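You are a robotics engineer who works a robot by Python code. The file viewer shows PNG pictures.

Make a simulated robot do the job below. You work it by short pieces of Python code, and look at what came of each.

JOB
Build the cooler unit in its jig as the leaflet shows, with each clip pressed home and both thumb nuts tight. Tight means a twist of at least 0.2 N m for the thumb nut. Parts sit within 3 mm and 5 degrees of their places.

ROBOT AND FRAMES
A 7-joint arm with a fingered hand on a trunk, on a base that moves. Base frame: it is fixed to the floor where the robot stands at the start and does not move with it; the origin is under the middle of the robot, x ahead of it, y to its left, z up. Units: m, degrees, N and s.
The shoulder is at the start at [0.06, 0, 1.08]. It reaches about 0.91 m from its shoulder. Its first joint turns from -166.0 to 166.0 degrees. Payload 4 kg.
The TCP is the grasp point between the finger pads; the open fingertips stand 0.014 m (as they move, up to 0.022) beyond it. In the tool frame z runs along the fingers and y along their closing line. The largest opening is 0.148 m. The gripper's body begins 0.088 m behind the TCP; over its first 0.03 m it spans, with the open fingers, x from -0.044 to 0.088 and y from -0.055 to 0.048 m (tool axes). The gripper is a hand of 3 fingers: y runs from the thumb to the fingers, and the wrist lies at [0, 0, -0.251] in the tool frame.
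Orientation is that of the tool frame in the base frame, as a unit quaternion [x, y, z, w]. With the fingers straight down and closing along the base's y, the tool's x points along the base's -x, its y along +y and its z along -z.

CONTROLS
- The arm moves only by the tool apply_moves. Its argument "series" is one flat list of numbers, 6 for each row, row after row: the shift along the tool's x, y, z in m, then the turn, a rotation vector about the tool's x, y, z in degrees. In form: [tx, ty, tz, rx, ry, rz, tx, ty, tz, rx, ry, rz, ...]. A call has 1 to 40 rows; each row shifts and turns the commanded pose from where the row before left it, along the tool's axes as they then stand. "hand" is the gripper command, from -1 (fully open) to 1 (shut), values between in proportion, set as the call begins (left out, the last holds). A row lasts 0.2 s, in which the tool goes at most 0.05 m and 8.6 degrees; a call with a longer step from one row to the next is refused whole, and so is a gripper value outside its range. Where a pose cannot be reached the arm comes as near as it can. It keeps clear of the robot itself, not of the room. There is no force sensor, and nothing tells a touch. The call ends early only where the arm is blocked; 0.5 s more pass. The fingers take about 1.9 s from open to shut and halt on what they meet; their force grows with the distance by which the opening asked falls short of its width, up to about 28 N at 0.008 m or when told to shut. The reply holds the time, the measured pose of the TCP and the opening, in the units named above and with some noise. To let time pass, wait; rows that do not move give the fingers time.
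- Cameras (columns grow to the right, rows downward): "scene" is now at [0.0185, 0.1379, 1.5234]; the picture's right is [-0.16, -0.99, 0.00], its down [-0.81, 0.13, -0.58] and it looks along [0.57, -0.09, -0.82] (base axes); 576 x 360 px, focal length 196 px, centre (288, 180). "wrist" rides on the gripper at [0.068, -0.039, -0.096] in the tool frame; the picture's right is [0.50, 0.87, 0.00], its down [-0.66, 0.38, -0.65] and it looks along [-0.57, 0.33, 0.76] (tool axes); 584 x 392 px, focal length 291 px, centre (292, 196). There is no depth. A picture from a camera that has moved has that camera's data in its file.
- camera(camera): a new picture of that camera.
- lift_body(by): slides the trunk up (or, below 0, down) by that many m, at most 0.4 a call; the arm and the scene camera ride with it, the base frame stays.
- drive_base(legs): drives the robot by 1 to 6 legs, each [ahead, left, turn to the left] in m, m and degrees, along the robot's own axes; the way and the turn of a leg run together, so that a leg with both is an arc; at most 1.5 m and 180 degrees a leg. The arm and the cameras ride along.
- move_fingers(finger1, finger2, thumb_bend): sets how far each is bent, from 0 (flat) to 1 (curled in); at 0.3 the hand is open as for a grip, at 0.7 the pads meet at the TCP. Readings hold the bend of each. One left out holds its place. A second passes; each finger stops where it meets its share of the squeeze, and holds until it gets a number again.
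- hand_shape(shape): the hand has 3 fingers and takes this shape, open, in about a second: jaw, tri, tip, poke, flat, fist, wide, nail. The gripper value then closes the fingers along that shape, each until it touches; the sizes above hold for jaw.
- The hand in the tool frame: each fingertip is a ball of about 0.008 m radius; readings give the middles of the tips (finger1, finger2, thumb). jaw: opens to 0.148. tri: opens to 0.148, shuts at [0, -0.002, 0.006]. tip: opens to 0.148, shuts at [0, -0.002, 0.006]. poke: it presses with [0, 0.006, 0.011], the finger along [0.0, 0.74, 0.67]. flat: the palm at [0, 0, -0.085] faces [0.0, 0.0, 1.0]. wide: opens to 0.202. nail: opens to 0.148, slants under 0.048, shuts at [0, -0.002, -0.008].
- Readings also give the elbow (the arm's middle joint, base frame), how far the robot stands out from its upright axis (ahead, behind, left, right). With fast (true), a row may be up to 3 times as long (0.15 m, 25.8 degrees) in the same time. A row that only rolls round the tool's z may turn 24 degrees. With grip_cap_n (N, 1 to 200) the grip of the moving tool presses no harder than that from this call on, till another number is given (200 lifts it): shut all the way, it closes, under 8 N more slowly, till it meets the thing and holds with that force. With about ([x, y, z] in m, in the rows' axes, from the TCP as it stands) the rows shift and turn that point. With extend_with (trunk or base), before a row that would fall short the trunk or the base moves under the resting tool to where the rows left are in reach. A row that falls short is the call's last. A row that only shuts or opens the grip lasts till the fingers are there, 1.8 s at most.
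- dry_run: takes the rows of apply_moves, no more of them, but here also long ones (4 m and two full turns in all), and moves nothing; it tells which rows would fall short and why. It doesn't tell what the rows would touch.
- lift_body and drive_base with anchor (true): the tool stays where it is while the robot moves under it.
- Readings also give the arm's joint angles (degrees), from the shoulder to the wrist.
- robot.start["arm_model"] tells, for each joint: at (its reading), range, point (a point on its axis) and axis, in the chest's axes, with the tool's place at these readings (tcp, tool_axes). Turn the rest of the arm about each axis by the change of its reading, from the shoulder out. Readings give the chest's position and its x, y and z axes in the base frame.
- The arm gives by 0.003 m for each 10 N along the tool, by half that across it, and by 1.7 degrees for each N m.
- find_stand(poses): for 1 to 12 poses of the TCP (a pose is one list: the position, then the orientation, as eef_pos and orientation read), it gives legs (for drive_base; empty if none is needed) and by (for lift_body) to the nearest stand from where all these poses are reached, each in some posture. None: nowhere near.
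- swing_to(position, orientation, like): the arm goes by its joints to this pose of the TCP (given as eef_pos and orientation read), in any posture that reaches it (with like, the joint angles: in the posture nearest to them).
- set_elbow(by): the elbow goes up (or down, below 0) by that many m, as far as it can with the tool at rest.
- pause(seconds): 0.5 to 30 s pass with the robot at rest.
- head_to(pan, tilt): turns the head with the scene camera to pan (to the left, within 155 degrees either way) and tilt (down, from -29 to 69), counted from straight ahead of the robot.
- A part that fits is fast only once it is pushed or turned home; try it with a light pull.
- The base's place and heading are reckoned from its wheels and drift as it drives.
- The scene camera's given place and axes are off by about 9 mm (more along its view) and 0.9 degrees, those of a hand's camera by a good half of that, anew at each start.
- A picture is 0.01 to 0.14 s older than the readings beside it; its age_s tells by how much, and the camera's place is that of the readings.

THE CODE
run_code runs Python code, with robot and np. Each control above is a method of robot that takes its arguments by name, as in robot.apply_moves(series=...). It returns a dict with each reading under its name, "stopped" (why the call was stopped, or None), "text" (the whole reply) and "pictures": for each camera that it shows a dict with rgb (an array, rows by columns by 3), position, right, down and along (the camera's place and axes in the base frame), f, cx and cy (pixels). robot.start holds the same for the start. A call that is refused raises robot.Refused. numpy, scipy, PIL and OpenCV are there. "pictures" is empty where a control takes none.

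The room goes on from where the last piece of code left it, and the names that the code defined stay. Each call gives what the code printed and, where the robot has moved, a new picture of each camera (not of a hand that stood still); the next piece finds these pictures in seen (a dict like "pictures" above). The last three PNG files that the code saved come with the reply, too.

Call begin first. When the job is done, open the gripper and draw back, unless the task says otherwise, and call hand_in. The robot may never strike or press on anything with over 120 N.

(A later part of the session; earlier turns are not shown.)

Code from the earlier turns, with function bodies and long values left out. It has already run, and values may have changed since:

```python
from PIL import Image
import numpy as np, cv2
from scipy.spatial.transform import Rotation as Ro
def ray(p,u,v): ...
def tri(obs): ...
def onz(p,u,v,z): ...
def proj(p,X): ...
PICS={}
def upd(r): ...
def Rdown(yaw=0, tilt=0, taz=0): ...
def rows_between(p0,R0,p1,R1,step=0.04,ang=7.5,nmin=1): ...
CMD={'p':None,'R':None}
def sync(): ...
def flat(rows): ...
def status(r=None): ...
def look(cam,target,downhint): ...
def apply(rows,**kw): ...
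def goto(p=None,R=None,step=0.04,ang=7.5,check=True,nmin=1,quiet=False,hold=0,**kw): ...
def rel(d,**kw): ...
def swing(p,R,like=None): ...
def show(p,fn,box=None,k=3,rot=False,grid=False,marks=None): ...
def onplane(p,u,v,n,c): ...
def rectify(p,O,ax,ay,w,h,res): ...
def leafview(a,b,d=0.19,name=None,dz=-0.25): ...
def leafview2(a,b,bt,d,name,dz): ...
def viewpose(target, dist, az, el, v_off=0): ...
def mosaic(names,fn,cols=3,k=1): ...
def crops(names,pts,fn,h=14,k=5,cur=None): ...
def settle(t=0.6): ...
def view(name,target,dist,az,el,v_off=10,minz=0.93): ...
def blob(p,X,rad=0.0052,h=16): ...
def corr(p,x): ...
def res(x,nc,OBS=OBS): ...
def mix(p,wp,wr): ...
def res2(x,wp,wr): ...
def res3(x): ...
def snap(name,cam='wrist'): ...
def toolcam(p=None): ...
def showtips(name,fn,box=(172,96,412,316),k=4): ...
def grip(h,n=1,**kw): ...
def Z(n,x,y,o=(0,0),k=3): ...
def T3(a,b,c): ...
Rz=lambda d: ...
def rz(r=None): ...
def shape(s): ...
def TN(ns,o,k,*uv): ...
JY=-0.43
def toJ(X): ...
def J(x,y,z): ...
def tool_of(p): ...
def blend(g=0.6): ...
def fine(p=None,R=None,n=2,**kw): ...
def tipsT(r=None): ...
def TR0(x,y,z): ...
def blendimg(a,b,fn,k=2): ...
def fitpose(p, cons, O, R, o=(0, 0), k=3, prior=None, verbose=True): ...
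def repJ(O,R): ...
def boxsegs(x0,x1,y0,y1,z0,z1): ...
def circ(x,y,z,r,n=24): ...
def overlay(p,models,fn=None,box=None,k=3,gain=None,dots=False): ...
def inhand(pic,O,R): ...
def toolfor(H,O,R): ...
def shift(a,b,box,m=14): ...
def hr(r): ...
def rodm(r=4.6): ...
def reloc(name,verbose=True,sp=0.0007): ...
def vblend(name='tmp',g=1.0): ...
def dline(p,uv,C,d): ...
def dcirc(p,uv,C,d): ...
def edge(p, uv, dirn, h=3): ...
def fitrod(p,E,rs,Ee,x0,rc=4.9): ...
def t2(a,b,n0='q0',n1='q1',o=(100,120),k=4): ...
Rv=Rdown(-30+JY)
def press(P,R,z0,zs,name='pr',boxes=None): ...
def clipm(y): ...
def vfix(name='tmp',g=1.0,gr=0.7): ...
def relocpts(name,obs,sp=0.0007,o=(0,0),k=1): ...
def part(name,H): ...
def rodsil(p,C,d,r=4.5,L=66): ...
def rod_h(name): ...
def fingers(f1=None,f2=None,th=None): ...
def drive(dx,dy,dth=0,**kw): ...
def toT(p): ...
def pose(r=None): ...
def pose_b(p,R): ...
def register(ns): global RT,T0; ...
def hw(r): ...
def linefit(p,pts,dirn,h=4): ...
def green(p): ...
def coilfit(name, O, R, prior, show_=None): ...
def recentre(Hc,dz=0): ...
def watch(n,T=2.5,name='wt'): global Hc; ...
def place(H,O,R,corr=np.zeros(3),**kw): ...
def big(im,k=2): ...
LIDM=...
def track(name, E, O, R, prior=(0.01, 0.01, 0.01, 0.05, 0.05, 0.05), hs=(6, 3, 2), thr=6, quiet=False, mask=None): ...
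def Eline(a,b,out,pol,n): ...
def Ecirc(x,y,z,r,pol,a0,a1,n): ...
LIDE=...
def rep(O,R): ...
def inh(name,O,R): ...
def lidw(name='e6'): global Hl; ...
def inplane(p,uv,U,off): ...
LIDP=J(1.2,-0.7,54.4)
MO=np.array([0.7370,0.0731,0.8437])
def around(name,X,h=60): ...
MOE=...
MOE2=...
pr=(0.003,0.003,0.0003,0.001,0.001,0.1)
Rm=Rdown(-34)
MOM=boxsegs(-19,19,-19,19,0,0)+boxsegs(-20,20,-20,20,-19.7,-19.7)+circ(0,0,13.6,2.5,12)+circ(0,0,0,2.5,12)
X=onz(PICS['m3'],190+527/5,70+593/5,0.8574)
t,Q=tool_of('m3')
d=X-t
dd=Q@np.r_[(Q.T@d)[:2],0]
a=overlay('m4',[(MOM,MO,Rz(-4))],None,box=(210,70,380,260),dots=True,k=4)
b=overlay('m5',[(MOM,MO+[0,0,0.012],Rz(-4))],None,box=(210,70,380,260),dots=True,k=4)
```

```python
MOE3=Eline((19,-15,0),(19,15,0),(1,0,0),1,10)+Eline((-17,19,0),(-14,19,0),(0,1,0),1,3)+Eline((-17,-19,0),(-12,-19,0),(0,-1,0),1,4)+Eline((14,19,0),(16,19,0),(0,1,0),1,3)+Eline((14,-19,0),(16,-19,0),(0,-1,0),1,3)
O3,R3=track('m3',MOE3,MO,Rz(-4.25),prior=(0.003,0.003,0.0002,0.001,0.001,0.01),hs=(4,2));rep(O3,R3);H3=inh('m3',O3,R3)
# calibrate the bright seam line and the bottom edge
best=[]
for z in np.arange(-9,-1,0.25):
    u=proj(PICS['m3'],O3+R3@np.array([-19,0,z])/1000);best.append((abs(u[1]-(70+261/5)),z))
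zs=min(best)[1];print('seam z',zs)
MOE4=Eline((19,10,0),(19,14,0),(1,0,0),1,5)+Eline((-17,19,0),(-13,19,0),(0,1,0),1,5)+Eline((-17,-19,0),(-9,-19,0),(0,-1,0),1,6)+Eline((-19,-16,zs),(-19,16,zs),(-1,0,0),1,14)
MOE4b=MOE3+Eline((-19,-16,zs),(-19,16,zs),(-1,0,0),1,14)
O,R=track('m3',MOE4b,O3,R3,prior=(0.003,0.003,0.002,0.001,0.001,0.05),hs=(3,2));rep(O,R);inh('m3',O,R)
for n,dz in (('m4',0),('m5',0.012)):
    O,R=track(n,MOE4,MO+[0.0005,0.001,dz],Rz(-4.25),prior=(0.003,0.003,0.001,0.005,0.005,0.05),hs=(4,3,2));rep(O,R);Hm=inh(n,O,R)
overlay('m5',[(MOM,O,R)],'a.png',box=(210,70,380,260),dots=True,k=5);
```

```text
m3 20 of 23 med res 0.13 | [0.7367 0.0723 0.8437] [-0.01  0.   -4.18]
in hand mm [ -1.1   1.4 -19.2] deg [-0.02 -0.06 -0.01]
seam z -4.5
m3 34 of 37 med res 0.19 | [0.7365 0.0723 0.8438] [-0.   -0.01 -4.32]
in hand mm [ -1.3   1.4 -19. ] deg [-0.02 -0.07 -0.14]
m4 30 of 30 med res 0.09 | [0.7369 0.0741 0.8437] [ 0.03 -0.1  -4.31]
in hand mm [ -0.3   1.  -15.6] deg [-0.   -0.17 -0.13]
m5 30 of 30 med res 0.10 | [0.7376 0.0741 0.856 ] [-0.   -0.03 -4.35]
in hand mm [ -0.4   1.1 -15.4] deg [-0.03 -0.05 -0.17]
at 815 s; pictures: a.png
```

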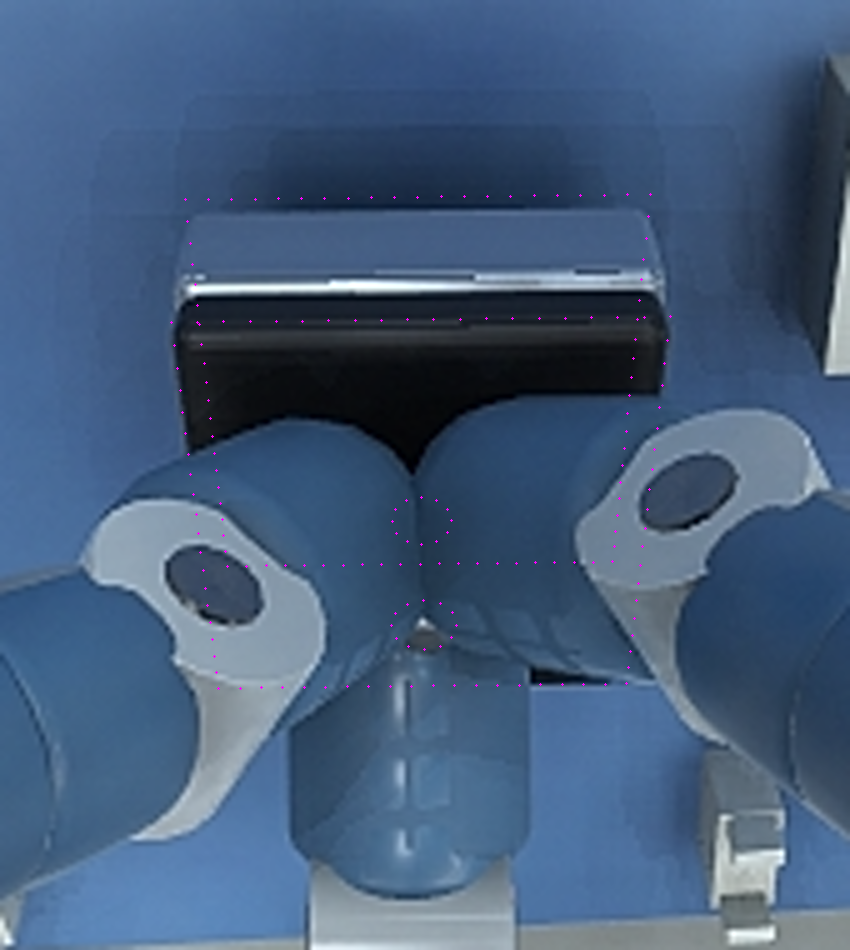

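```python
rel([0,0,0.125],step=0.02,quiet=True)
MT=LIDP+Rz(JY)@np.array([20,0,19.7])/1000
place(Hm,MT+[0,0,0.085],Rz(JY),step=0.02,quiet=True)
place(Hm,MT+[0,0,0.04],Rz(JY),step=0.012,quiet=True)
def handmask(name):
    im=PICS[name]['rgb'].astype(float);m=np.zeros(im.shape[:2],np.uint8)
    for poly in ([(300,145),(380,145),(490,185),(584,330),(584,392),(425,392),(395,260),(325,215),(325,392),(260,392),(262,225),(175,275),(160,392),(0,392),(95,190),(230,165),(260,148)],):
        cv2.fillPoly(m,[np.array(poly,np.int32)],1)
    return m>0
def motw(name='m6'):
    global Hm
    settle(0.5);snap(name)
    O,R=track(name,MOE4,*part(name,Hm),prior=(0.002,0.002,0.001,0.02,0.02,0.05),hs=(3,2),thr=3);H=inh(name,O,R)
    OL,RL=track(name,LIDE,LIDP,Rz(JY),mask=handmask(name),prior=(0.003,0.003,0.001,0.003,0.003,0.005));repJ(OL,RL)
    print('   motor rel. seat mm',(RL.T@(O-OL)*1000-[20,0,19.7]).round(1),'deg',np.degrees(Ro.from_matrix(RL.T@R).as_rotvec()).round(1))
    return O,R,OL,RL,H
O,R,OL,RL,H=motw()
overlay('m6',[(MOM,O,R),(LIDM,OL,RL)],'a.png',box=(120,0,470,300),dots=True,k=3);
```

```text
m6 29 of 30 med res 0.11 | in hand mm [  0.7   1.4 -16.9] deg [ 0.93 -0.62  0.19]
m6 59 of 108 med res 0.17 | in jig frame [ 0.4 -0.4 54.9] rot [0.06 0.16 0.02]
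   motor rel. seat mm [ 1.7 -0.1 38.2] deg [ 0.9 -0.8  0.4]
at 821 s; pictures: scene, wrist, a.png
```

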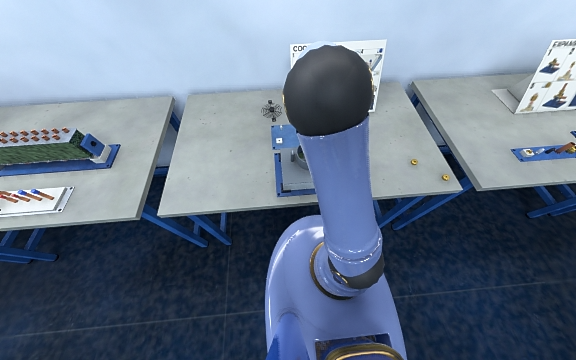

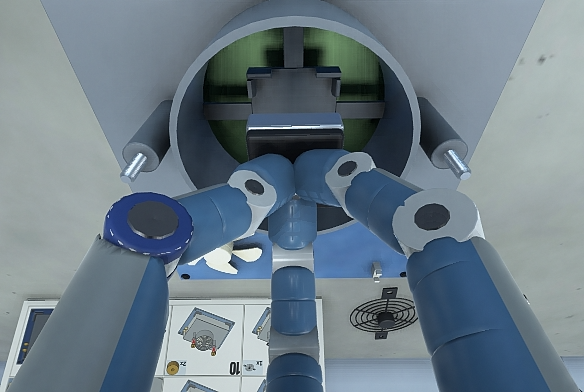

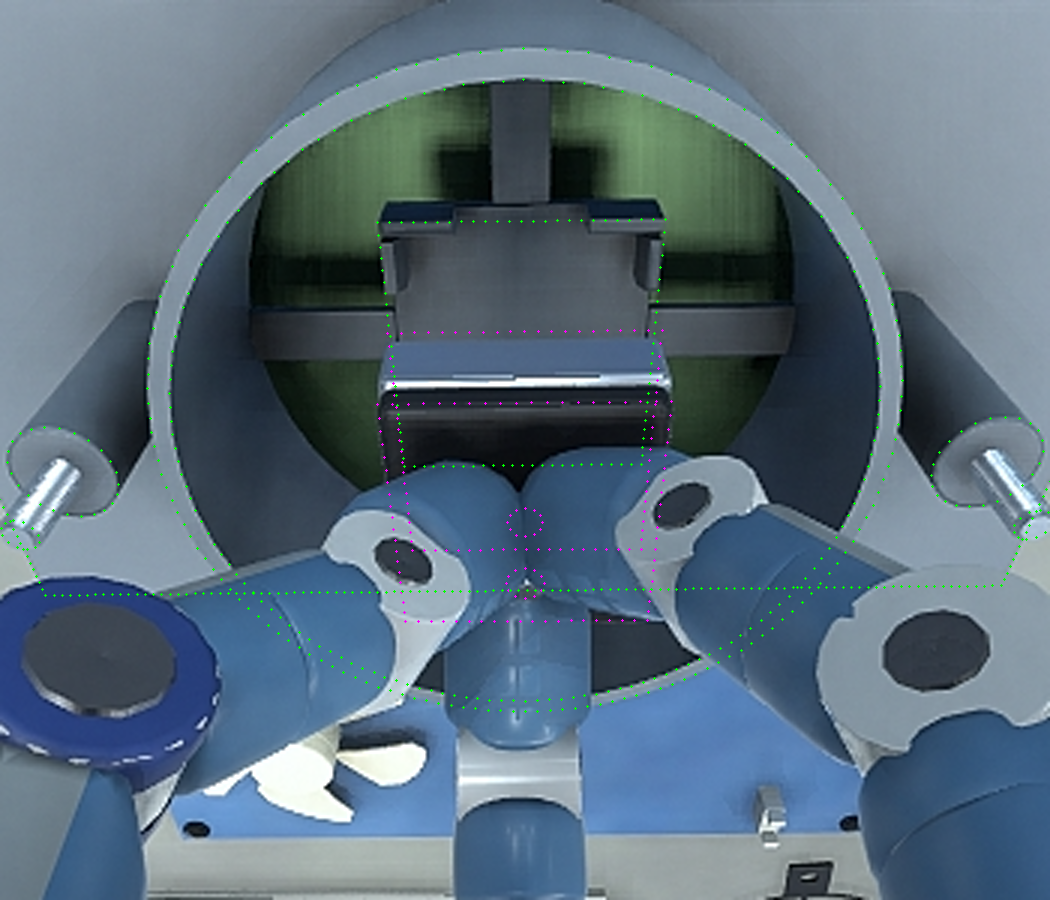

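```python
def seatw(name,H,off):
    settle(0.5);snap(name)
    OL,RL=track(name,LIDE,LIDP,Rz(JY),mask=handmask(name),prior=(0.003,0.003,0.001,0.003,0.003,0.005));O,R=part(name,H)
    d=RL.T@(O-OL)*1000-off
    print('rel. seat mm',d.round(1),'deg',np.degrees(Ro.from_matrix(RL.T@R).as_rotvec()).round(1),rz())
    return d,OL,RL
place(Hm,MT+[-0.0005,0.0003,0.014],Rz(JY),step=0.008,quiet=True)
d,OL,RL=seatw('m7',Hm,[20,0,19.7])
cor=np.array([-0.0005,0.0003,0])-np.r_[d[:2],0]/1000*0.8
ims=[overlay('m7',[(MOM,*part('m7',Hm))],None,box=(220,60,370,180),dots=True,k=4)]
for dz in (9,5,2):
    place(Hm,MT+cor+[0,0,dz/1000],Rz(JY),step=0.003,quiet=True,check=False);d,OL,RL=seatw('m7',Hm,[20,0,19.7])
    ims.append(overlay('m7',[(MOM,*part('m7',Hm))],None,box=(220,60,370,180),dots=True,k=4))
    if d[2]>dz+2.5: print('resists');break
while len(ims)<4: ims.append(ims[-1]*0)
Image.fromarray(np.vstack([np.hstack(ims[:2]),np.hstack(ims[2:])])).save('a.png')
```

```text
m7 56 of 108 med res 0.13 | rel. seat mm [ 0.4 -0.5 14.1] deg [-0.1 -0.2 -0.1] r [8.2 8.9 5.7] z [5.6 5.3 5.6]
m7 55 of 108 med res 0.16 | rel. seat mm [0.1 0.2 8.9] deg [-0.1 -0.3 -0. ] r [8.7 8.6 5.7] z [4.8 5.5 5.6]
m7 53 of 108 med res 0.10 | rel. seat mm [-0.2  0.1  5.7] deg [-0.1 -0.2 -0.1] r [8.7 8.  5.7] z [4.8 4.9 5.6]
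m7 52 of 108 med res 0.12 | rel. seat mm [-0.3 -0.   2.6] deg [-0.1 -0.2 -0. ] r [8.7 9.  5.7] z [4.8 5.6 5.6]
at 826 s; pictures: scene, wrist, a.png
```

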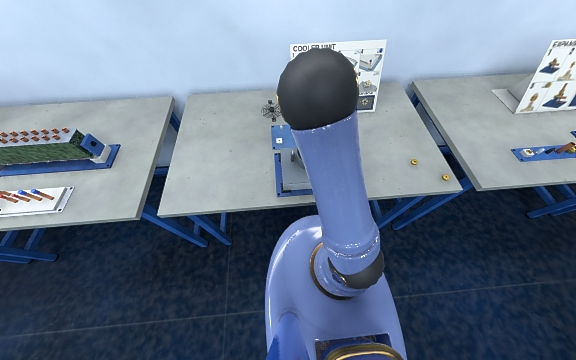

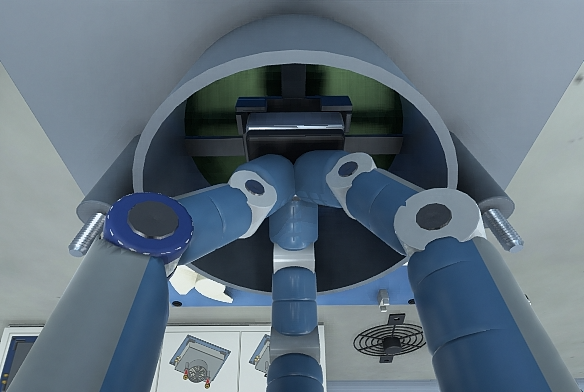

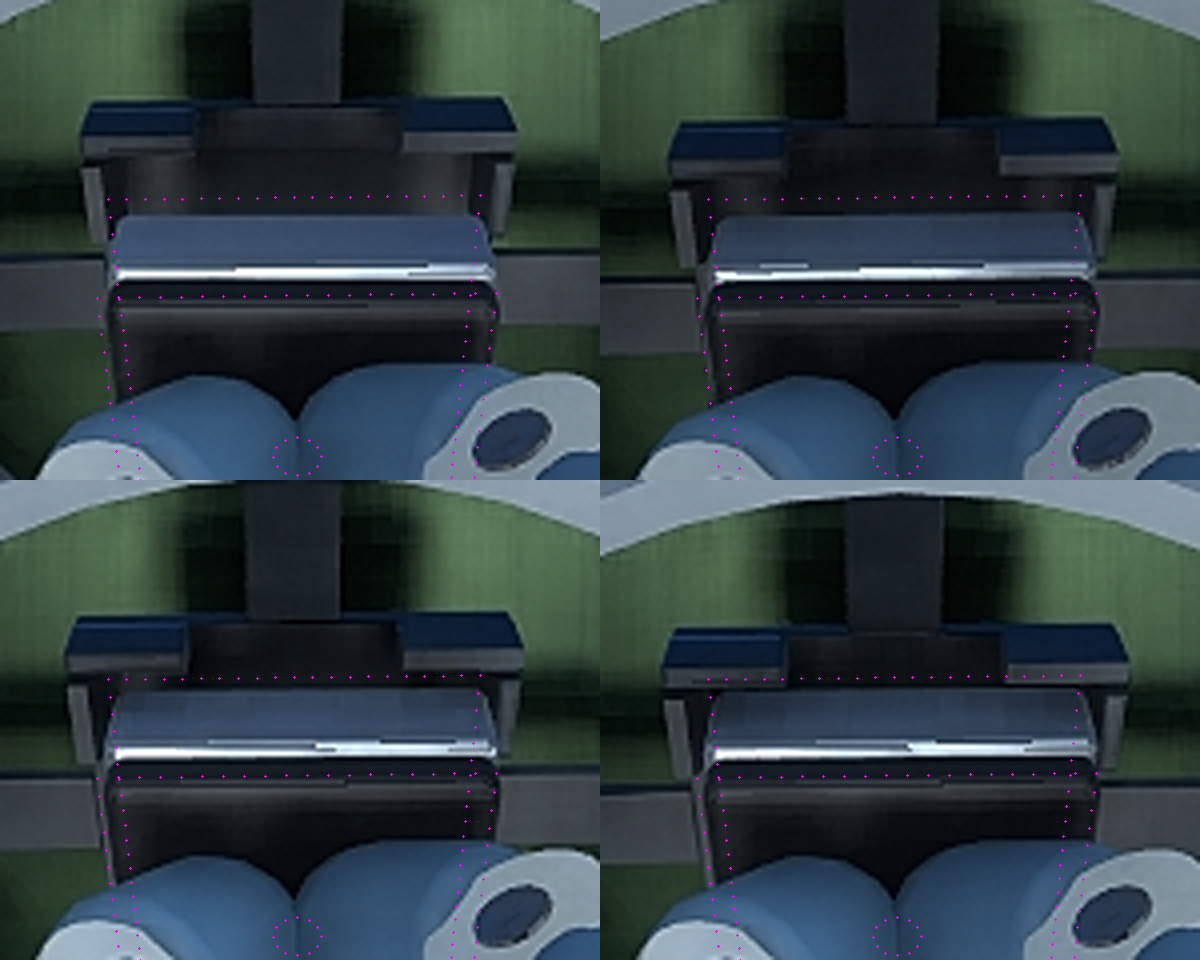

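```python
ims=[]
for dz in (-0.5,-3,-6,-9,-12):
    r=place(Hm,MT+cor+[0,0,dz/1000],Rz(JY),step=0.003,quiet=True,check=False);print(dz,end=' ');d,OL,RL=seatw('m8',Hm,[20,0,19.7])
    ims.append(overlay('m8',[(MOM,*part('m8',Hm))],None,box=(220,60,370,220),dots=True,k=3))
    if r.get('stopped'): print('stopped');break
place(Hm,MT+cor+[0,0,0.0],Rz(JY),step=0.004,quiet=True,check=False);d,OL,RL=seatw('m9',Hm,[20,0,19.7])
ims.append(overlay('m9',[(MOM,*part('m9',Hm))],None,box=(220,60,370,220),dots=True,k=3))
while len(ims)<6: ims.append(ims[-1]*0)
Image.fromarray(np.vstack([np.hstack(ims[:3]),np.hstack(ims[3:])])).save('a.png')
```

```text
-0.5 m8 49 of 108 med res 0.16 | rel. seat mm [-0.6  0.1  0.6] deg [-0.1 -0.2 -0. ] r [8.7 8.  7.2] z [4.8 6.2 6.1]
-3 m8 49 of 108 med res 0.11 | rel. seat mm [-1.3 -0.5  0. ] deg [-0.1 -0.2 -0.1] r [8.7 7.8 5.9] z [4.8 4.4 5.2]
-6 m8 49 of 108 med res 0.17 | rel. seat mm [-1.3 -0.5 -0.2] deg [-0.2 -0.2 -0. ] r [8.7 7.8 5.9] z [4.8 4.4 5.2]
-9 m8 49 of 108 med res 0.11 | rel. seat mm [-1.1 -0.2 -0.4] deg [-0.1 -0.4 -0. ] r [8.7 7.8 7.2] z [4.8 4.4 4.9]
-12 m8 49 of 108 med res 0.12 | rel. seat mm [-1.  -0.2 -0.6] deg [-0.  -0.5 -0.1] r [8.7 7.8 7.2] z [4.8 4.4 4.9]
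m9 49 of 108 med res 0.11 | rel. seat mm [-0.3 -0.1  0.5] deg [-0.1 -0.2  0. ] r [8.9 7.  7.2] z [4.7 4.9 4.9]
at 833 s; pictures: scene, wrist, a.png
```

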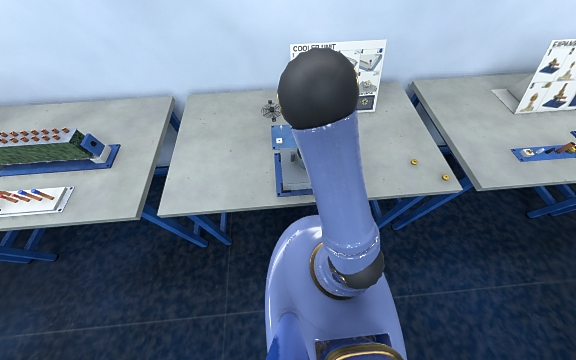

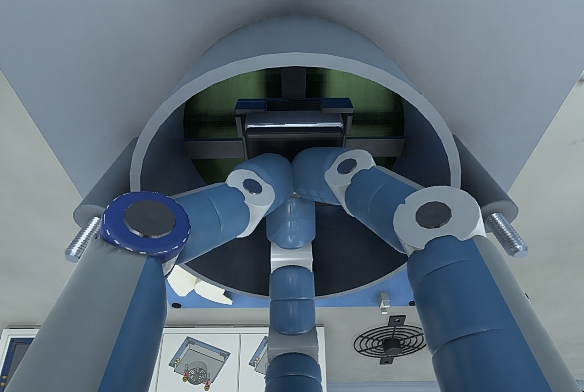

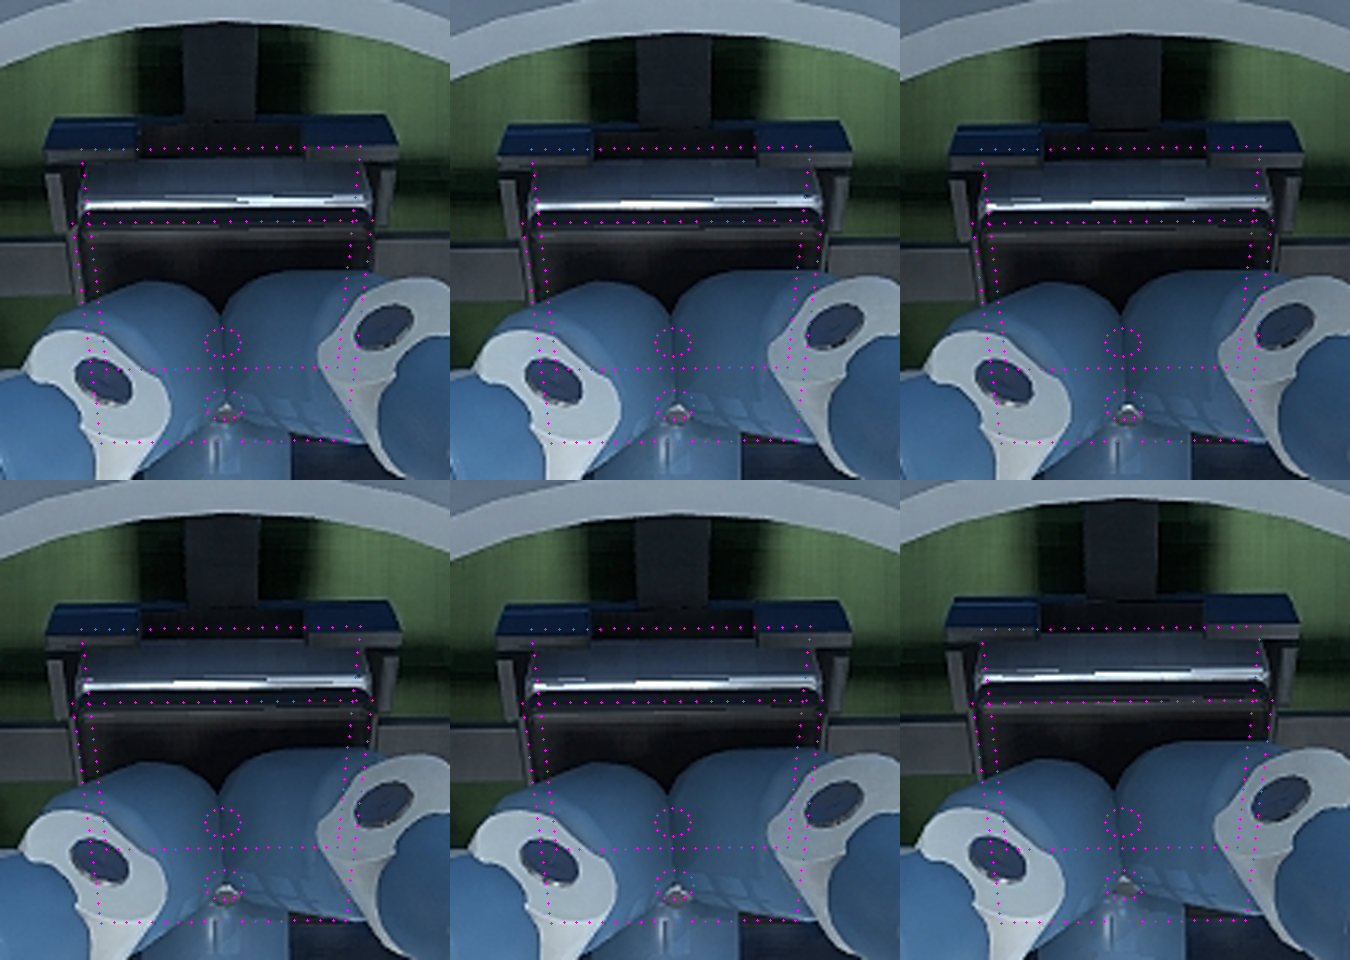

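```python
ims=[overlay('m9',[(MOM,*part('m9',Hm))],None,box=(200,40,390,220),dots=True,k=3)]
for dz in (2,4):
    place(Hm,MT+cor+[0,0,dz/1000],Rz(JY),step=0.002,quiet=True,check=False);settle(0.6);n='m10_%d'%dz;snap(n)
    OL,RL=track(n,LIDE,LIDP,Rz(JY),mask=handmask(n),prior=(0.003,0.003,0.003,0.03,0.03,0.005));repJ(OL,RL);inh(n,OL,RL);print('tool',toJ(tool_of(n)[0]),'cmd',toJ(CMD['p']))
    ims.append(overlay(n,[(MOM,*part(n,Hm))],None,box=(200,40,390,220),dots=True,k=3))
OL,RL=track('m9',LIDE,LIDP,Rz(JY),mask=handmask(n),prior=(0.003,0.003,0.003,0.03,0.03,0.005));repJ(OL,RL);inh('m9',OL,RL)
Image.fromarray(np.hstack(ims)).save('a.png')
```

```text
m10_2 53 of 108 med res 0.17 | in jig frame [-0.1 -0.8 54. ] rot [0.03 0.18 0.07]
in hand mm [-20.    1.3 -36.1] deg [ 0.05  0.1  -0.1 ]
tool [20. -2. 90.] cmd [20.7 -1.1 91.5]
m10_4 49 of 108 med res 0.16 | in jig frame [ 2.3 -0.7 55.7] rot [-0.14  0.52  0.09]
in hand mm [-19.9   1.4 -36.5] deg [-0.02  0.57 -0.19]
tool [22.2 -2.  92.3] cmd [20.7 -1.1 93.5]
m9 50 of 108 med res 0.11 | in jig frame [-0.1 -0.8 54. ] rot [0.03 0.14 0.02]
in hand mm [-20.1   1.2 -35.5] deg [ 0.06  0.2  -0.2 ]
at 836 s; pictures: scene, wrist, a.png
```

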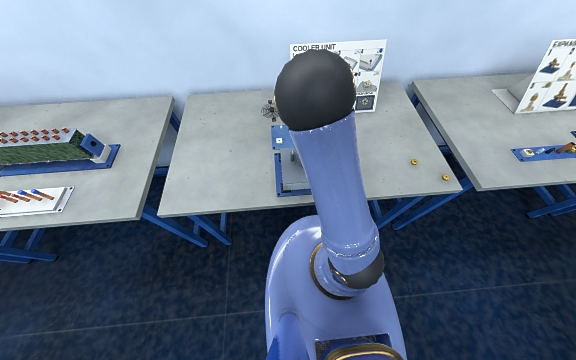

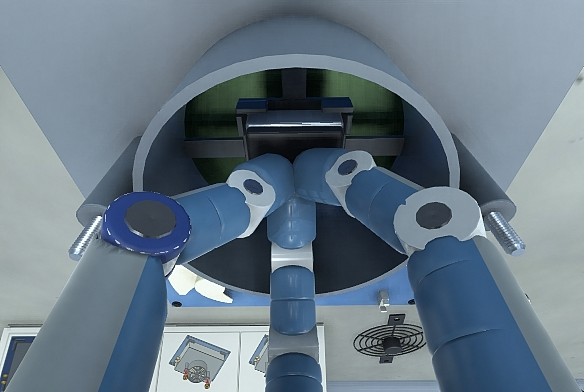

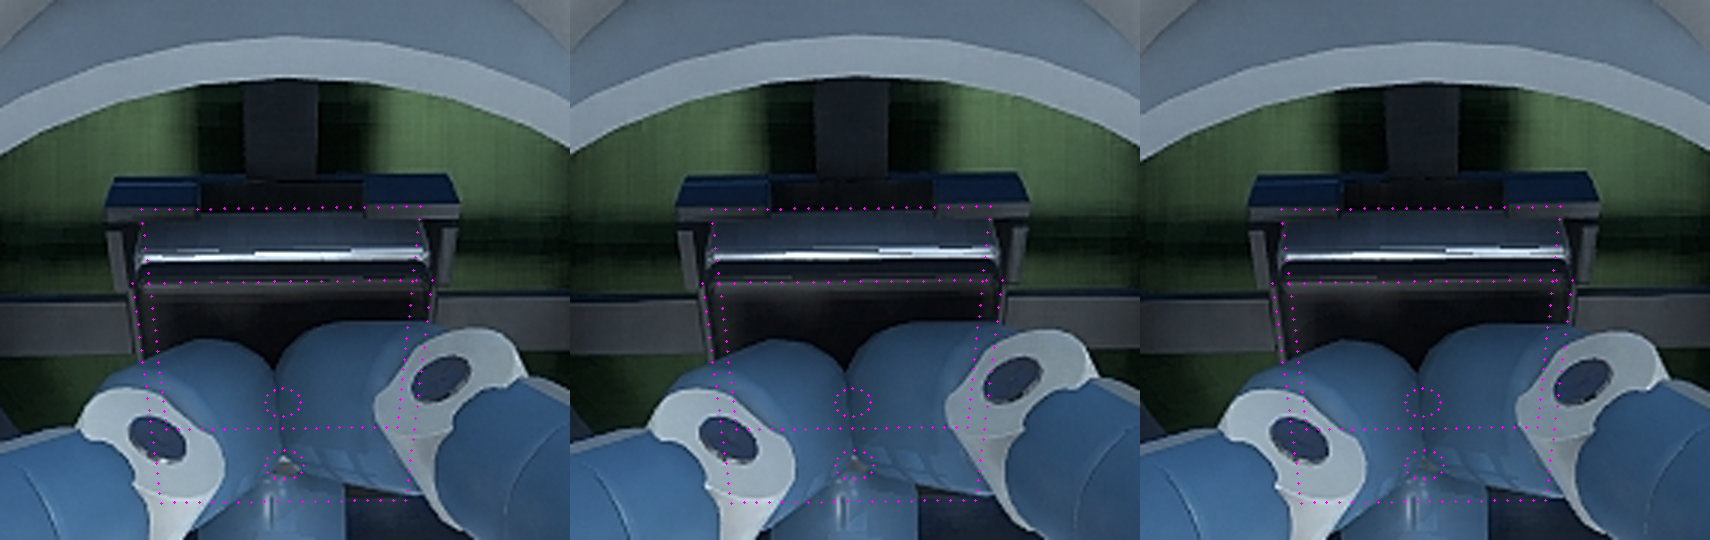

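```python
for dz in (0,-6,-11,-15):
    r=place(Hm,MT+cor+[0.0003,0,dz/1000],Rz(JY),step=0.003,quiet=True,check=False);print(dz,end=' ');d,OL,RL=seatw('m8',Hm,[20,0,19.7])
    if r.get('stopped'): print('stopped');break
place(Hm,MT+cor+[0.0003,0,-0.0005],Rz(JY),step=0.004,quiet=True,check=False);settle(0.5)
grip(hr(13),grip_cap_n=10);settle(0.5);print(rz())
rel([0,0,0.03],step=0.008,quiet=True);grip(hr(40));rel([0,0,0.03],step=0.015,quiet=True);settle(0.6);snap('m11')
OL,RL=track('m11',LIDE,LIDP,Rz(JY),prior=(0.003,0.003,0.003,0.03,0.03,0.005));repJ(OL,RL)
O,R=track('m11',MOE4b,MT,Rz(JY),prior=(0.002,0.002,0.001,0.02,0.02,0.05),hs=(3,2),thr=3);repJ(O,R)
overlay('m11',[(MOM,MT,Rz(JY)),(LIDM,OL,RL)],'a.png',box=(150,0,440,240),dots=True,k=4);
```

```text
0 m8 50 of 108 med res 0.14 | rel. seat mm [-0.3 -0.3  0.8] deg [-0.1 -0.2 -0. ] r [9.  7.  7.2] z [6.  4.9 4.9]
-6 m8 50 of 108 med res 0.11 | rel. seat mm [-0.2 -0.2 -0.5] deg [-0.  -0.3  0.1] r [8.5 7.  7.2] z [5.2 4.9 4.9]
-11 m8 49 of 108 med res 0.09 | rel. seat mm [-0.4 -0.5 -0.9] deg [-0.  -0.3 -0. ] r [9.2 7.  7.2] z [5.4 4.9 4.9]
-15 m8 49 of 108 med res 0.11 | rel. seat mm [-0.4 -0.7 -1.1] deg [-0.  -0.4 -0.1] r [9.2 7.  5.7] z [5.4 4.9 4.4]
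r [12.5 11.  11. ] z [4.5 5.2 6.4]
m11 65 of 108 med res 0.15 | in jig frame [ 0.7 -0.5 55.8] rot [ 0.07  0.24 -0.02]
m11 26 of 37 med res 0.14 | in jig frame [19.8 -0.6 77.2] rot [-0.62  0.1   0.1 ]
at 848 s; pictures: scene, wrist, a.png
```

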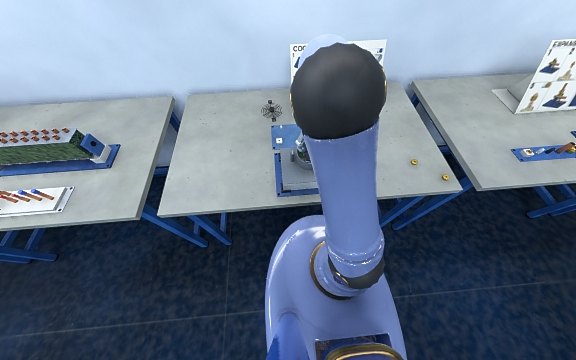

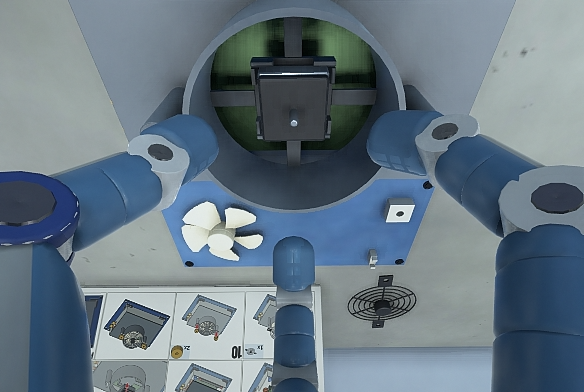

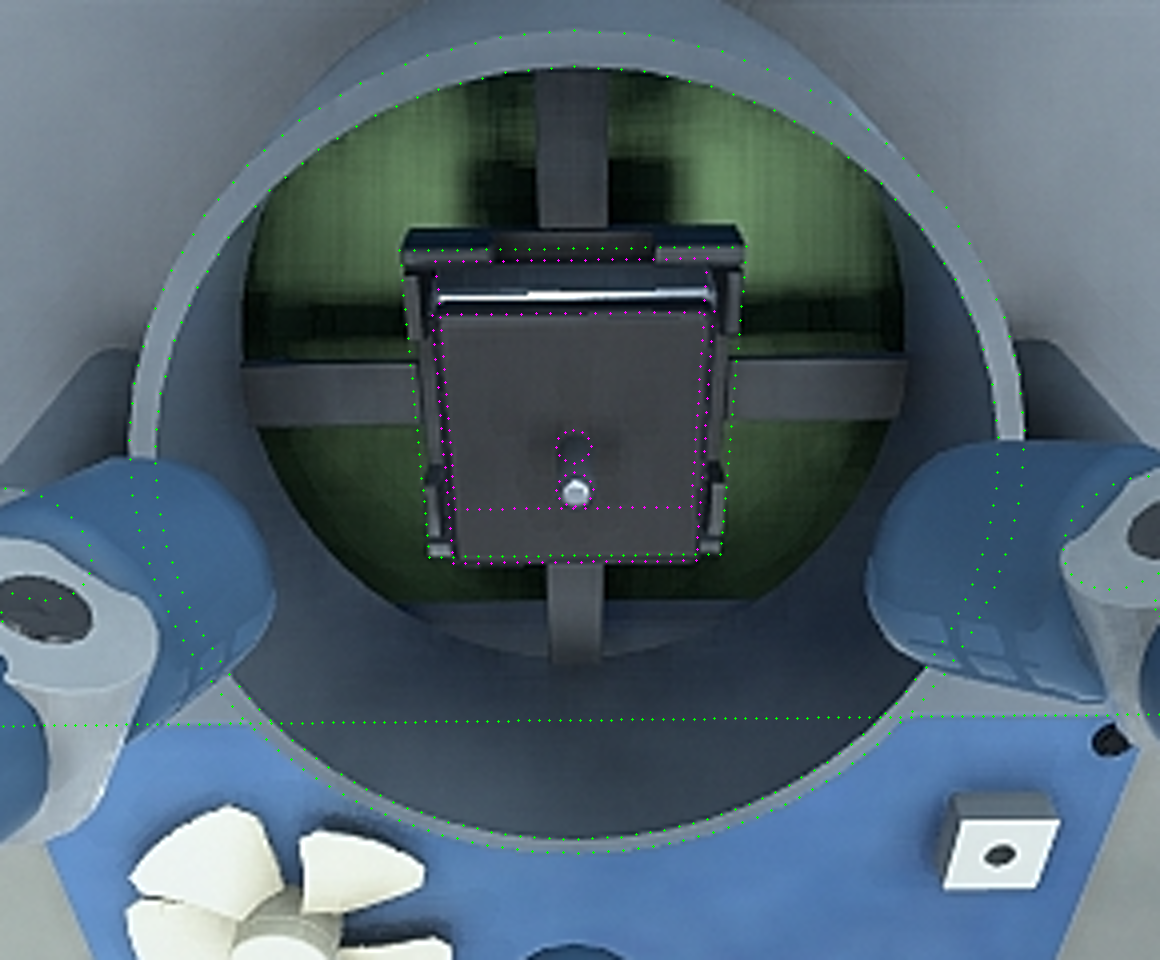

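```python
FO=np.array([0.757,-0.07,0.845])
grip(hr(55))
goto(FO+[-0.02,0,0.14],Rv,quiet=True)
goto(FO+[0.0,0,0.06],Rv,quiet=True);settle(0.8);snap('f1');reloc('f1')
goto(FO+[0.0,0,0.06],Rdown(-110),quiet=True);settle(0.8);snap('f2');reloc('f2')
goto(FO+[0.0,0,0.06],Rdown(-30),quiet=True)
goto(FO+[0.0,0,0.06],Rdown(40),quiet=True);settle(0.8);snap('f3');reloc('f3')
for n,f in (('f1','a.png'),('f2','b.png'),('f3','c.png')): show(n,f,box=(190,30,400,230),k=5,grid=10)
```

```text
f1 1 landmarks, shift mm [-0.3 -0.2 -0.2] res [-0.  -0.1]
f2 2 landmarks, shift mm [-0.1  0.5  0.1] res [-0.1 -0.1  0.1  0. ]
f3 3 landmarks, shift mm [ 0.2 -0.1 -0.5] res [-0.1  0.  -0.1  0.1  0.1 -0.1]
at 862 s; pictures: scene, wrist, a.png, b.png, c.png
```

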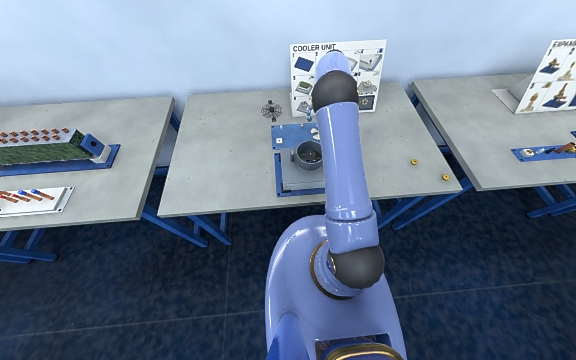

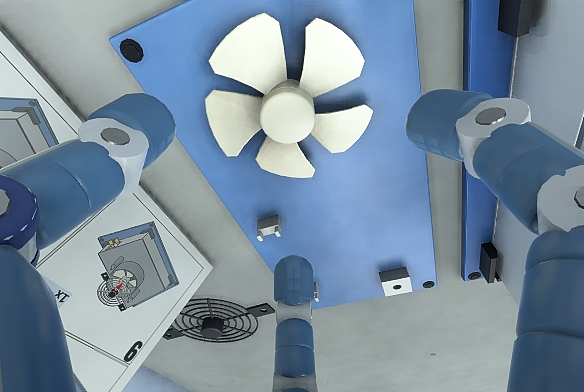

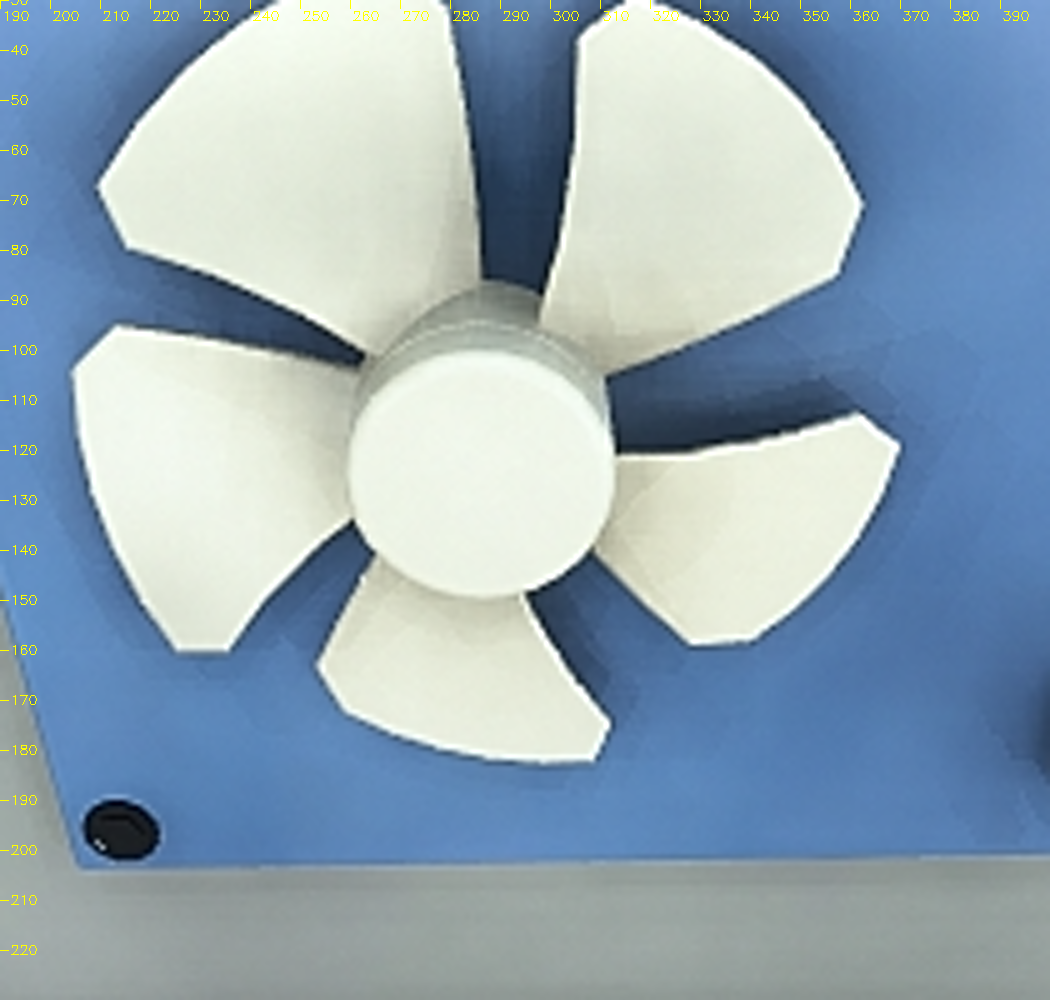

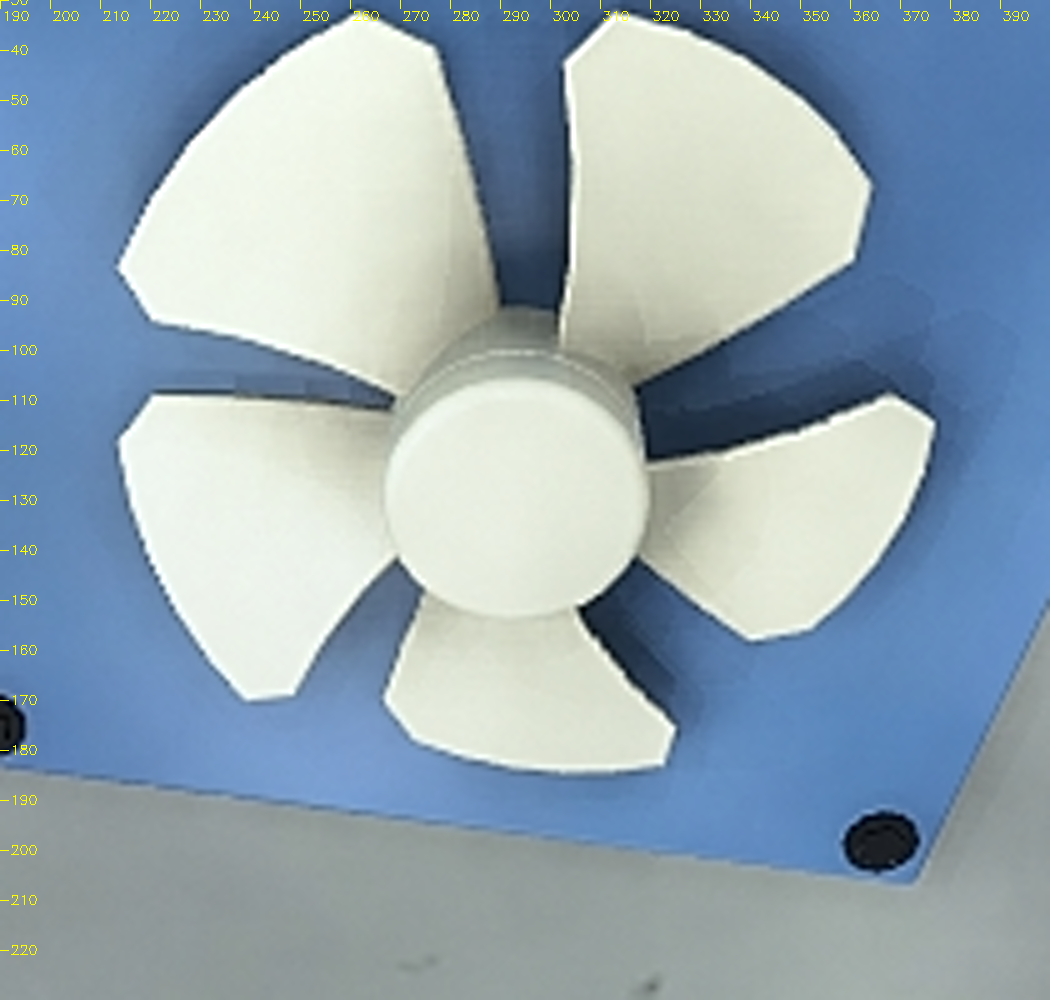

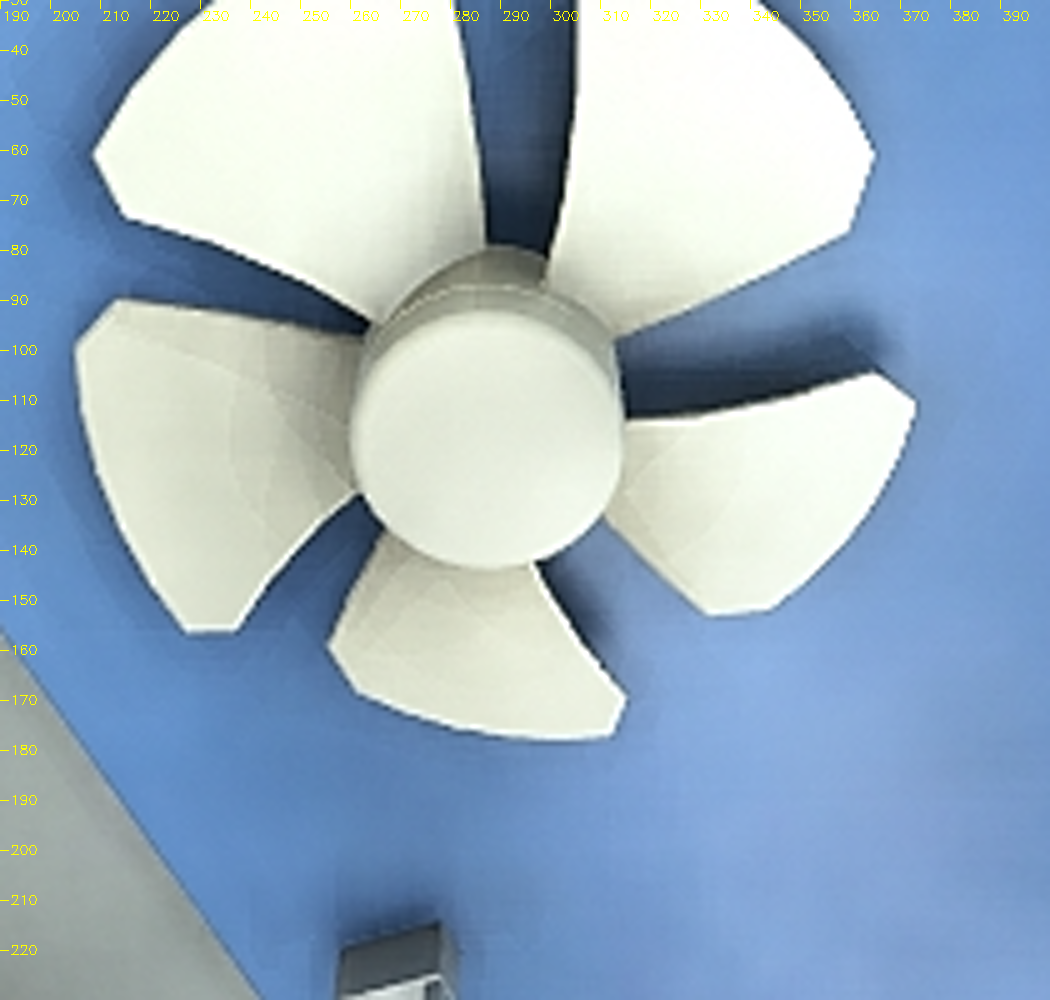

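```python
N=['f1','f2','f3']
hub=TN(N,(0,0),1,(286.3,125),(293.3,129.8),(287.4,118.2));print(hub)
for uvs in [((253.6,162.6),(340.5,158),(213,90)),((258.6,171.8),(352,156),(205,99.5)),((308.6,182),(376.8,115),(227,156.3)),((311.8,175),(368,109),(237,156))]:
    X,e=TN(N,(0,0),1,*uvs);d=X-hub[0];print(X,e,'r %.1f az %.1f'%(np.hypot(*d[:2])*1000,np.degrees(np.arctan2(d[1],d[0]))))
FO=hub[0].copy()
p=PICS['f1']
print('R',np.linalg.norm(onz(p,259.6,125,FO[2]-0.001)-onz(p,313,125,FO[2]-0.001))/2)
# heights along the hub's near side
def sideh(p,uv,C,r):
    o,d=ray(p,*uv);a=d[:2]@d[:2];b=2*(o[:2]-C[:2])@d[:2];c=(o[:2]-C[:2])@(o[:2]-C[:2])-r*r
    s=(-b-np.sqrt(max(b*b-4*a*c,0)))/2/a;X=o+s*d;return X[2],np.degrees(np.arctan2(*(X-C)[[1,0]]))
for uv in [(287,100.5),(287,94.5),(287,86),(297.8,95.6),(286,86),(311,105),(263,101)]: print(uv,sideh(p,uv,FO,0.0145))
show('e9','a.png',box=(360,185,450,240),k=12)
```

```text
(array([ 0.759 , -0.0749,  0.8419]), [0.0001, 0.0001, 0.0001])
[ 0.7949 -0.0986  0.8254] [0.0004, 0.0002, 0.0002] r 43.1 az -33.4
[ 0.8019 -0.0957  0.826 ] [0.0002, 0.0, 0.0001] r 47.7 az -25.8
[ 0.8047 -0.0616  0.835 ] [0.0001, 0.0001, 0.0002] r 47.6 az 16.2
[ 0.7989 -0.0594  0.8346] [0.0002, 0.0003, 0.0002] r 42.9 az 21.2
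R 0.014880508903709545
(287, 100.5) (np.float64(0.8431127179294712), np.float64(175.9276132556521))
(287, 94.5) (np.float64(0.8350932599126728), np.float64(176.23868130652437))
(287, 86) (np.float64(0.8225551458673539), np.float64(176.7249262481191))
(297.8, 95.6) (np.float64(0.8328106460630129), np.float64(152.05786370850595))
(286, 86) (np.float64(0.8225737273817656), np.float64(178.98242057532374))
(311, 105) (np.float64(0.8208268813138646), np.float64(97.96965756359177))
(263, 101) (np.float64(0.817134188392428), np.float64(-104.84120374060163))
at 862 s; pictures: a.png
```

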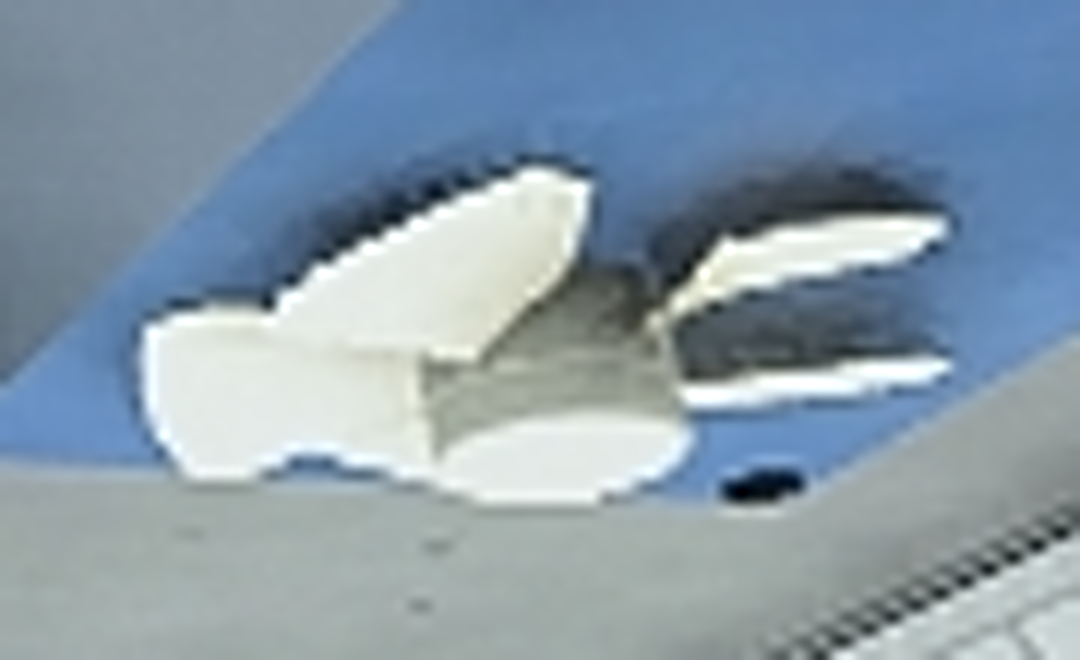

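```python
def pol(r,a,z): return (r*np.cos(np.radians(a)),r*np.sin(np.radians(a)),z)
FANM=circ(0,0,0,15,32)+circ(0,0,-7,15,32)
FANE=Ecirc(0,0,-0.6,14.9,0,0,350,36)
for k in range(5):
    A=np.linspace(-25.8,16.2,8)+72*k;Zs=np.linspace(-15.9,-6.9,8);P=[pol(47.7,a,z) for a,z in zip(A,Zs)]
    FANM+=list(zip(P[:-1],P[1:]))+[(P[0],pol(43.1,-33.4+72*k,-16.5)),(P[-1],pol(42.9,21.2+72*k,-7.3))]
FB=[]
for k in range(5):
    A=np.linspace(-25.8,16.2,8)+72*k;Zs=np.linspace(-15.9,-6.9,8);P=np.array([pol(47.7,a,z) for a,z in zip(A,Zs)])
    for i in range(1,7):
        d=P[i+1]-P[i-1];FB.append((P[i],d/np.linalg.norm(d),pol(1,A[i],0),-1))
    for a,b,oa in ((P[0],np.array(pol(43.1,-33.4+72*k,-16.5)),-30+72*k-45),(P[-1],np.array(pol(42.9,21.2+72*k,-7.3)),19+72*k+45)):
        d=(b-a)/np.linalg.norm(b-a)
        for s in (0.35,0.65): FB.append((a+s*(b-a),d,pol(1,oa,0),-1))
for n in N: rep(*track(n,FB,FO,np.eye(3),prior=(0.003,0.003,0.003,0.05,0.05,0.1),hs=(4,2)))
goto(FO+[0,0,0.05],Rv,quiet=True);grip(hr(32))
goto(FO+[-0.0005,-0.0003,0.014],Rv,step=0.008);settle(0.6);snap('f4');print(rz())
O,R=track('f4',FB,FO,np.eye(3),prior=(0.003,0.003,0.003,0.05,0.05,0.1),hs=(4,2));rep(O,R);Hf=inh('f4',O,R)
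overlay('f4',[(FANM,O,R)],'a.png',box=(150,30,440,270),dots=True,k=4);
```

```text
f1 50 of 50 med res 0.10 | [ 0.7585 -0.0749  0.8425] [ 0.15 -0.09  0.22]
f2 50 of 50 med res 0.10 | [ 0.7587 -0.0747  0.8423] [-0.03  0.    0.27]
f3 50 of 50 med res 0.11 | [ 0.7589 -0.0752  0.8424] [0.3  0.2  0.18]
t 867 p [ 0.7594 -0.0757  0.8564] z-axis [-0.003 -0.003 -1.   ] yaw -30.3 grip 0.0474 bend [0.57, 0.57, 0.57] | err mm [ 0.9 -0.6  0.5] deg [-0.2  0.2  0.1]
r [31.6 32.2 32.1] z [6.  6.3 6.4]
f4 37 of 50 med res 0.20 | [ 0.7594 -0.0752  0.8415] [ 0.26 -0.19  0.3 ]
in hand mm [ -0.6   1.3 -14.6] deg [ 0.48 -0.43  0.59]
at 868 s; pictures: scene, wrist, a.png
```

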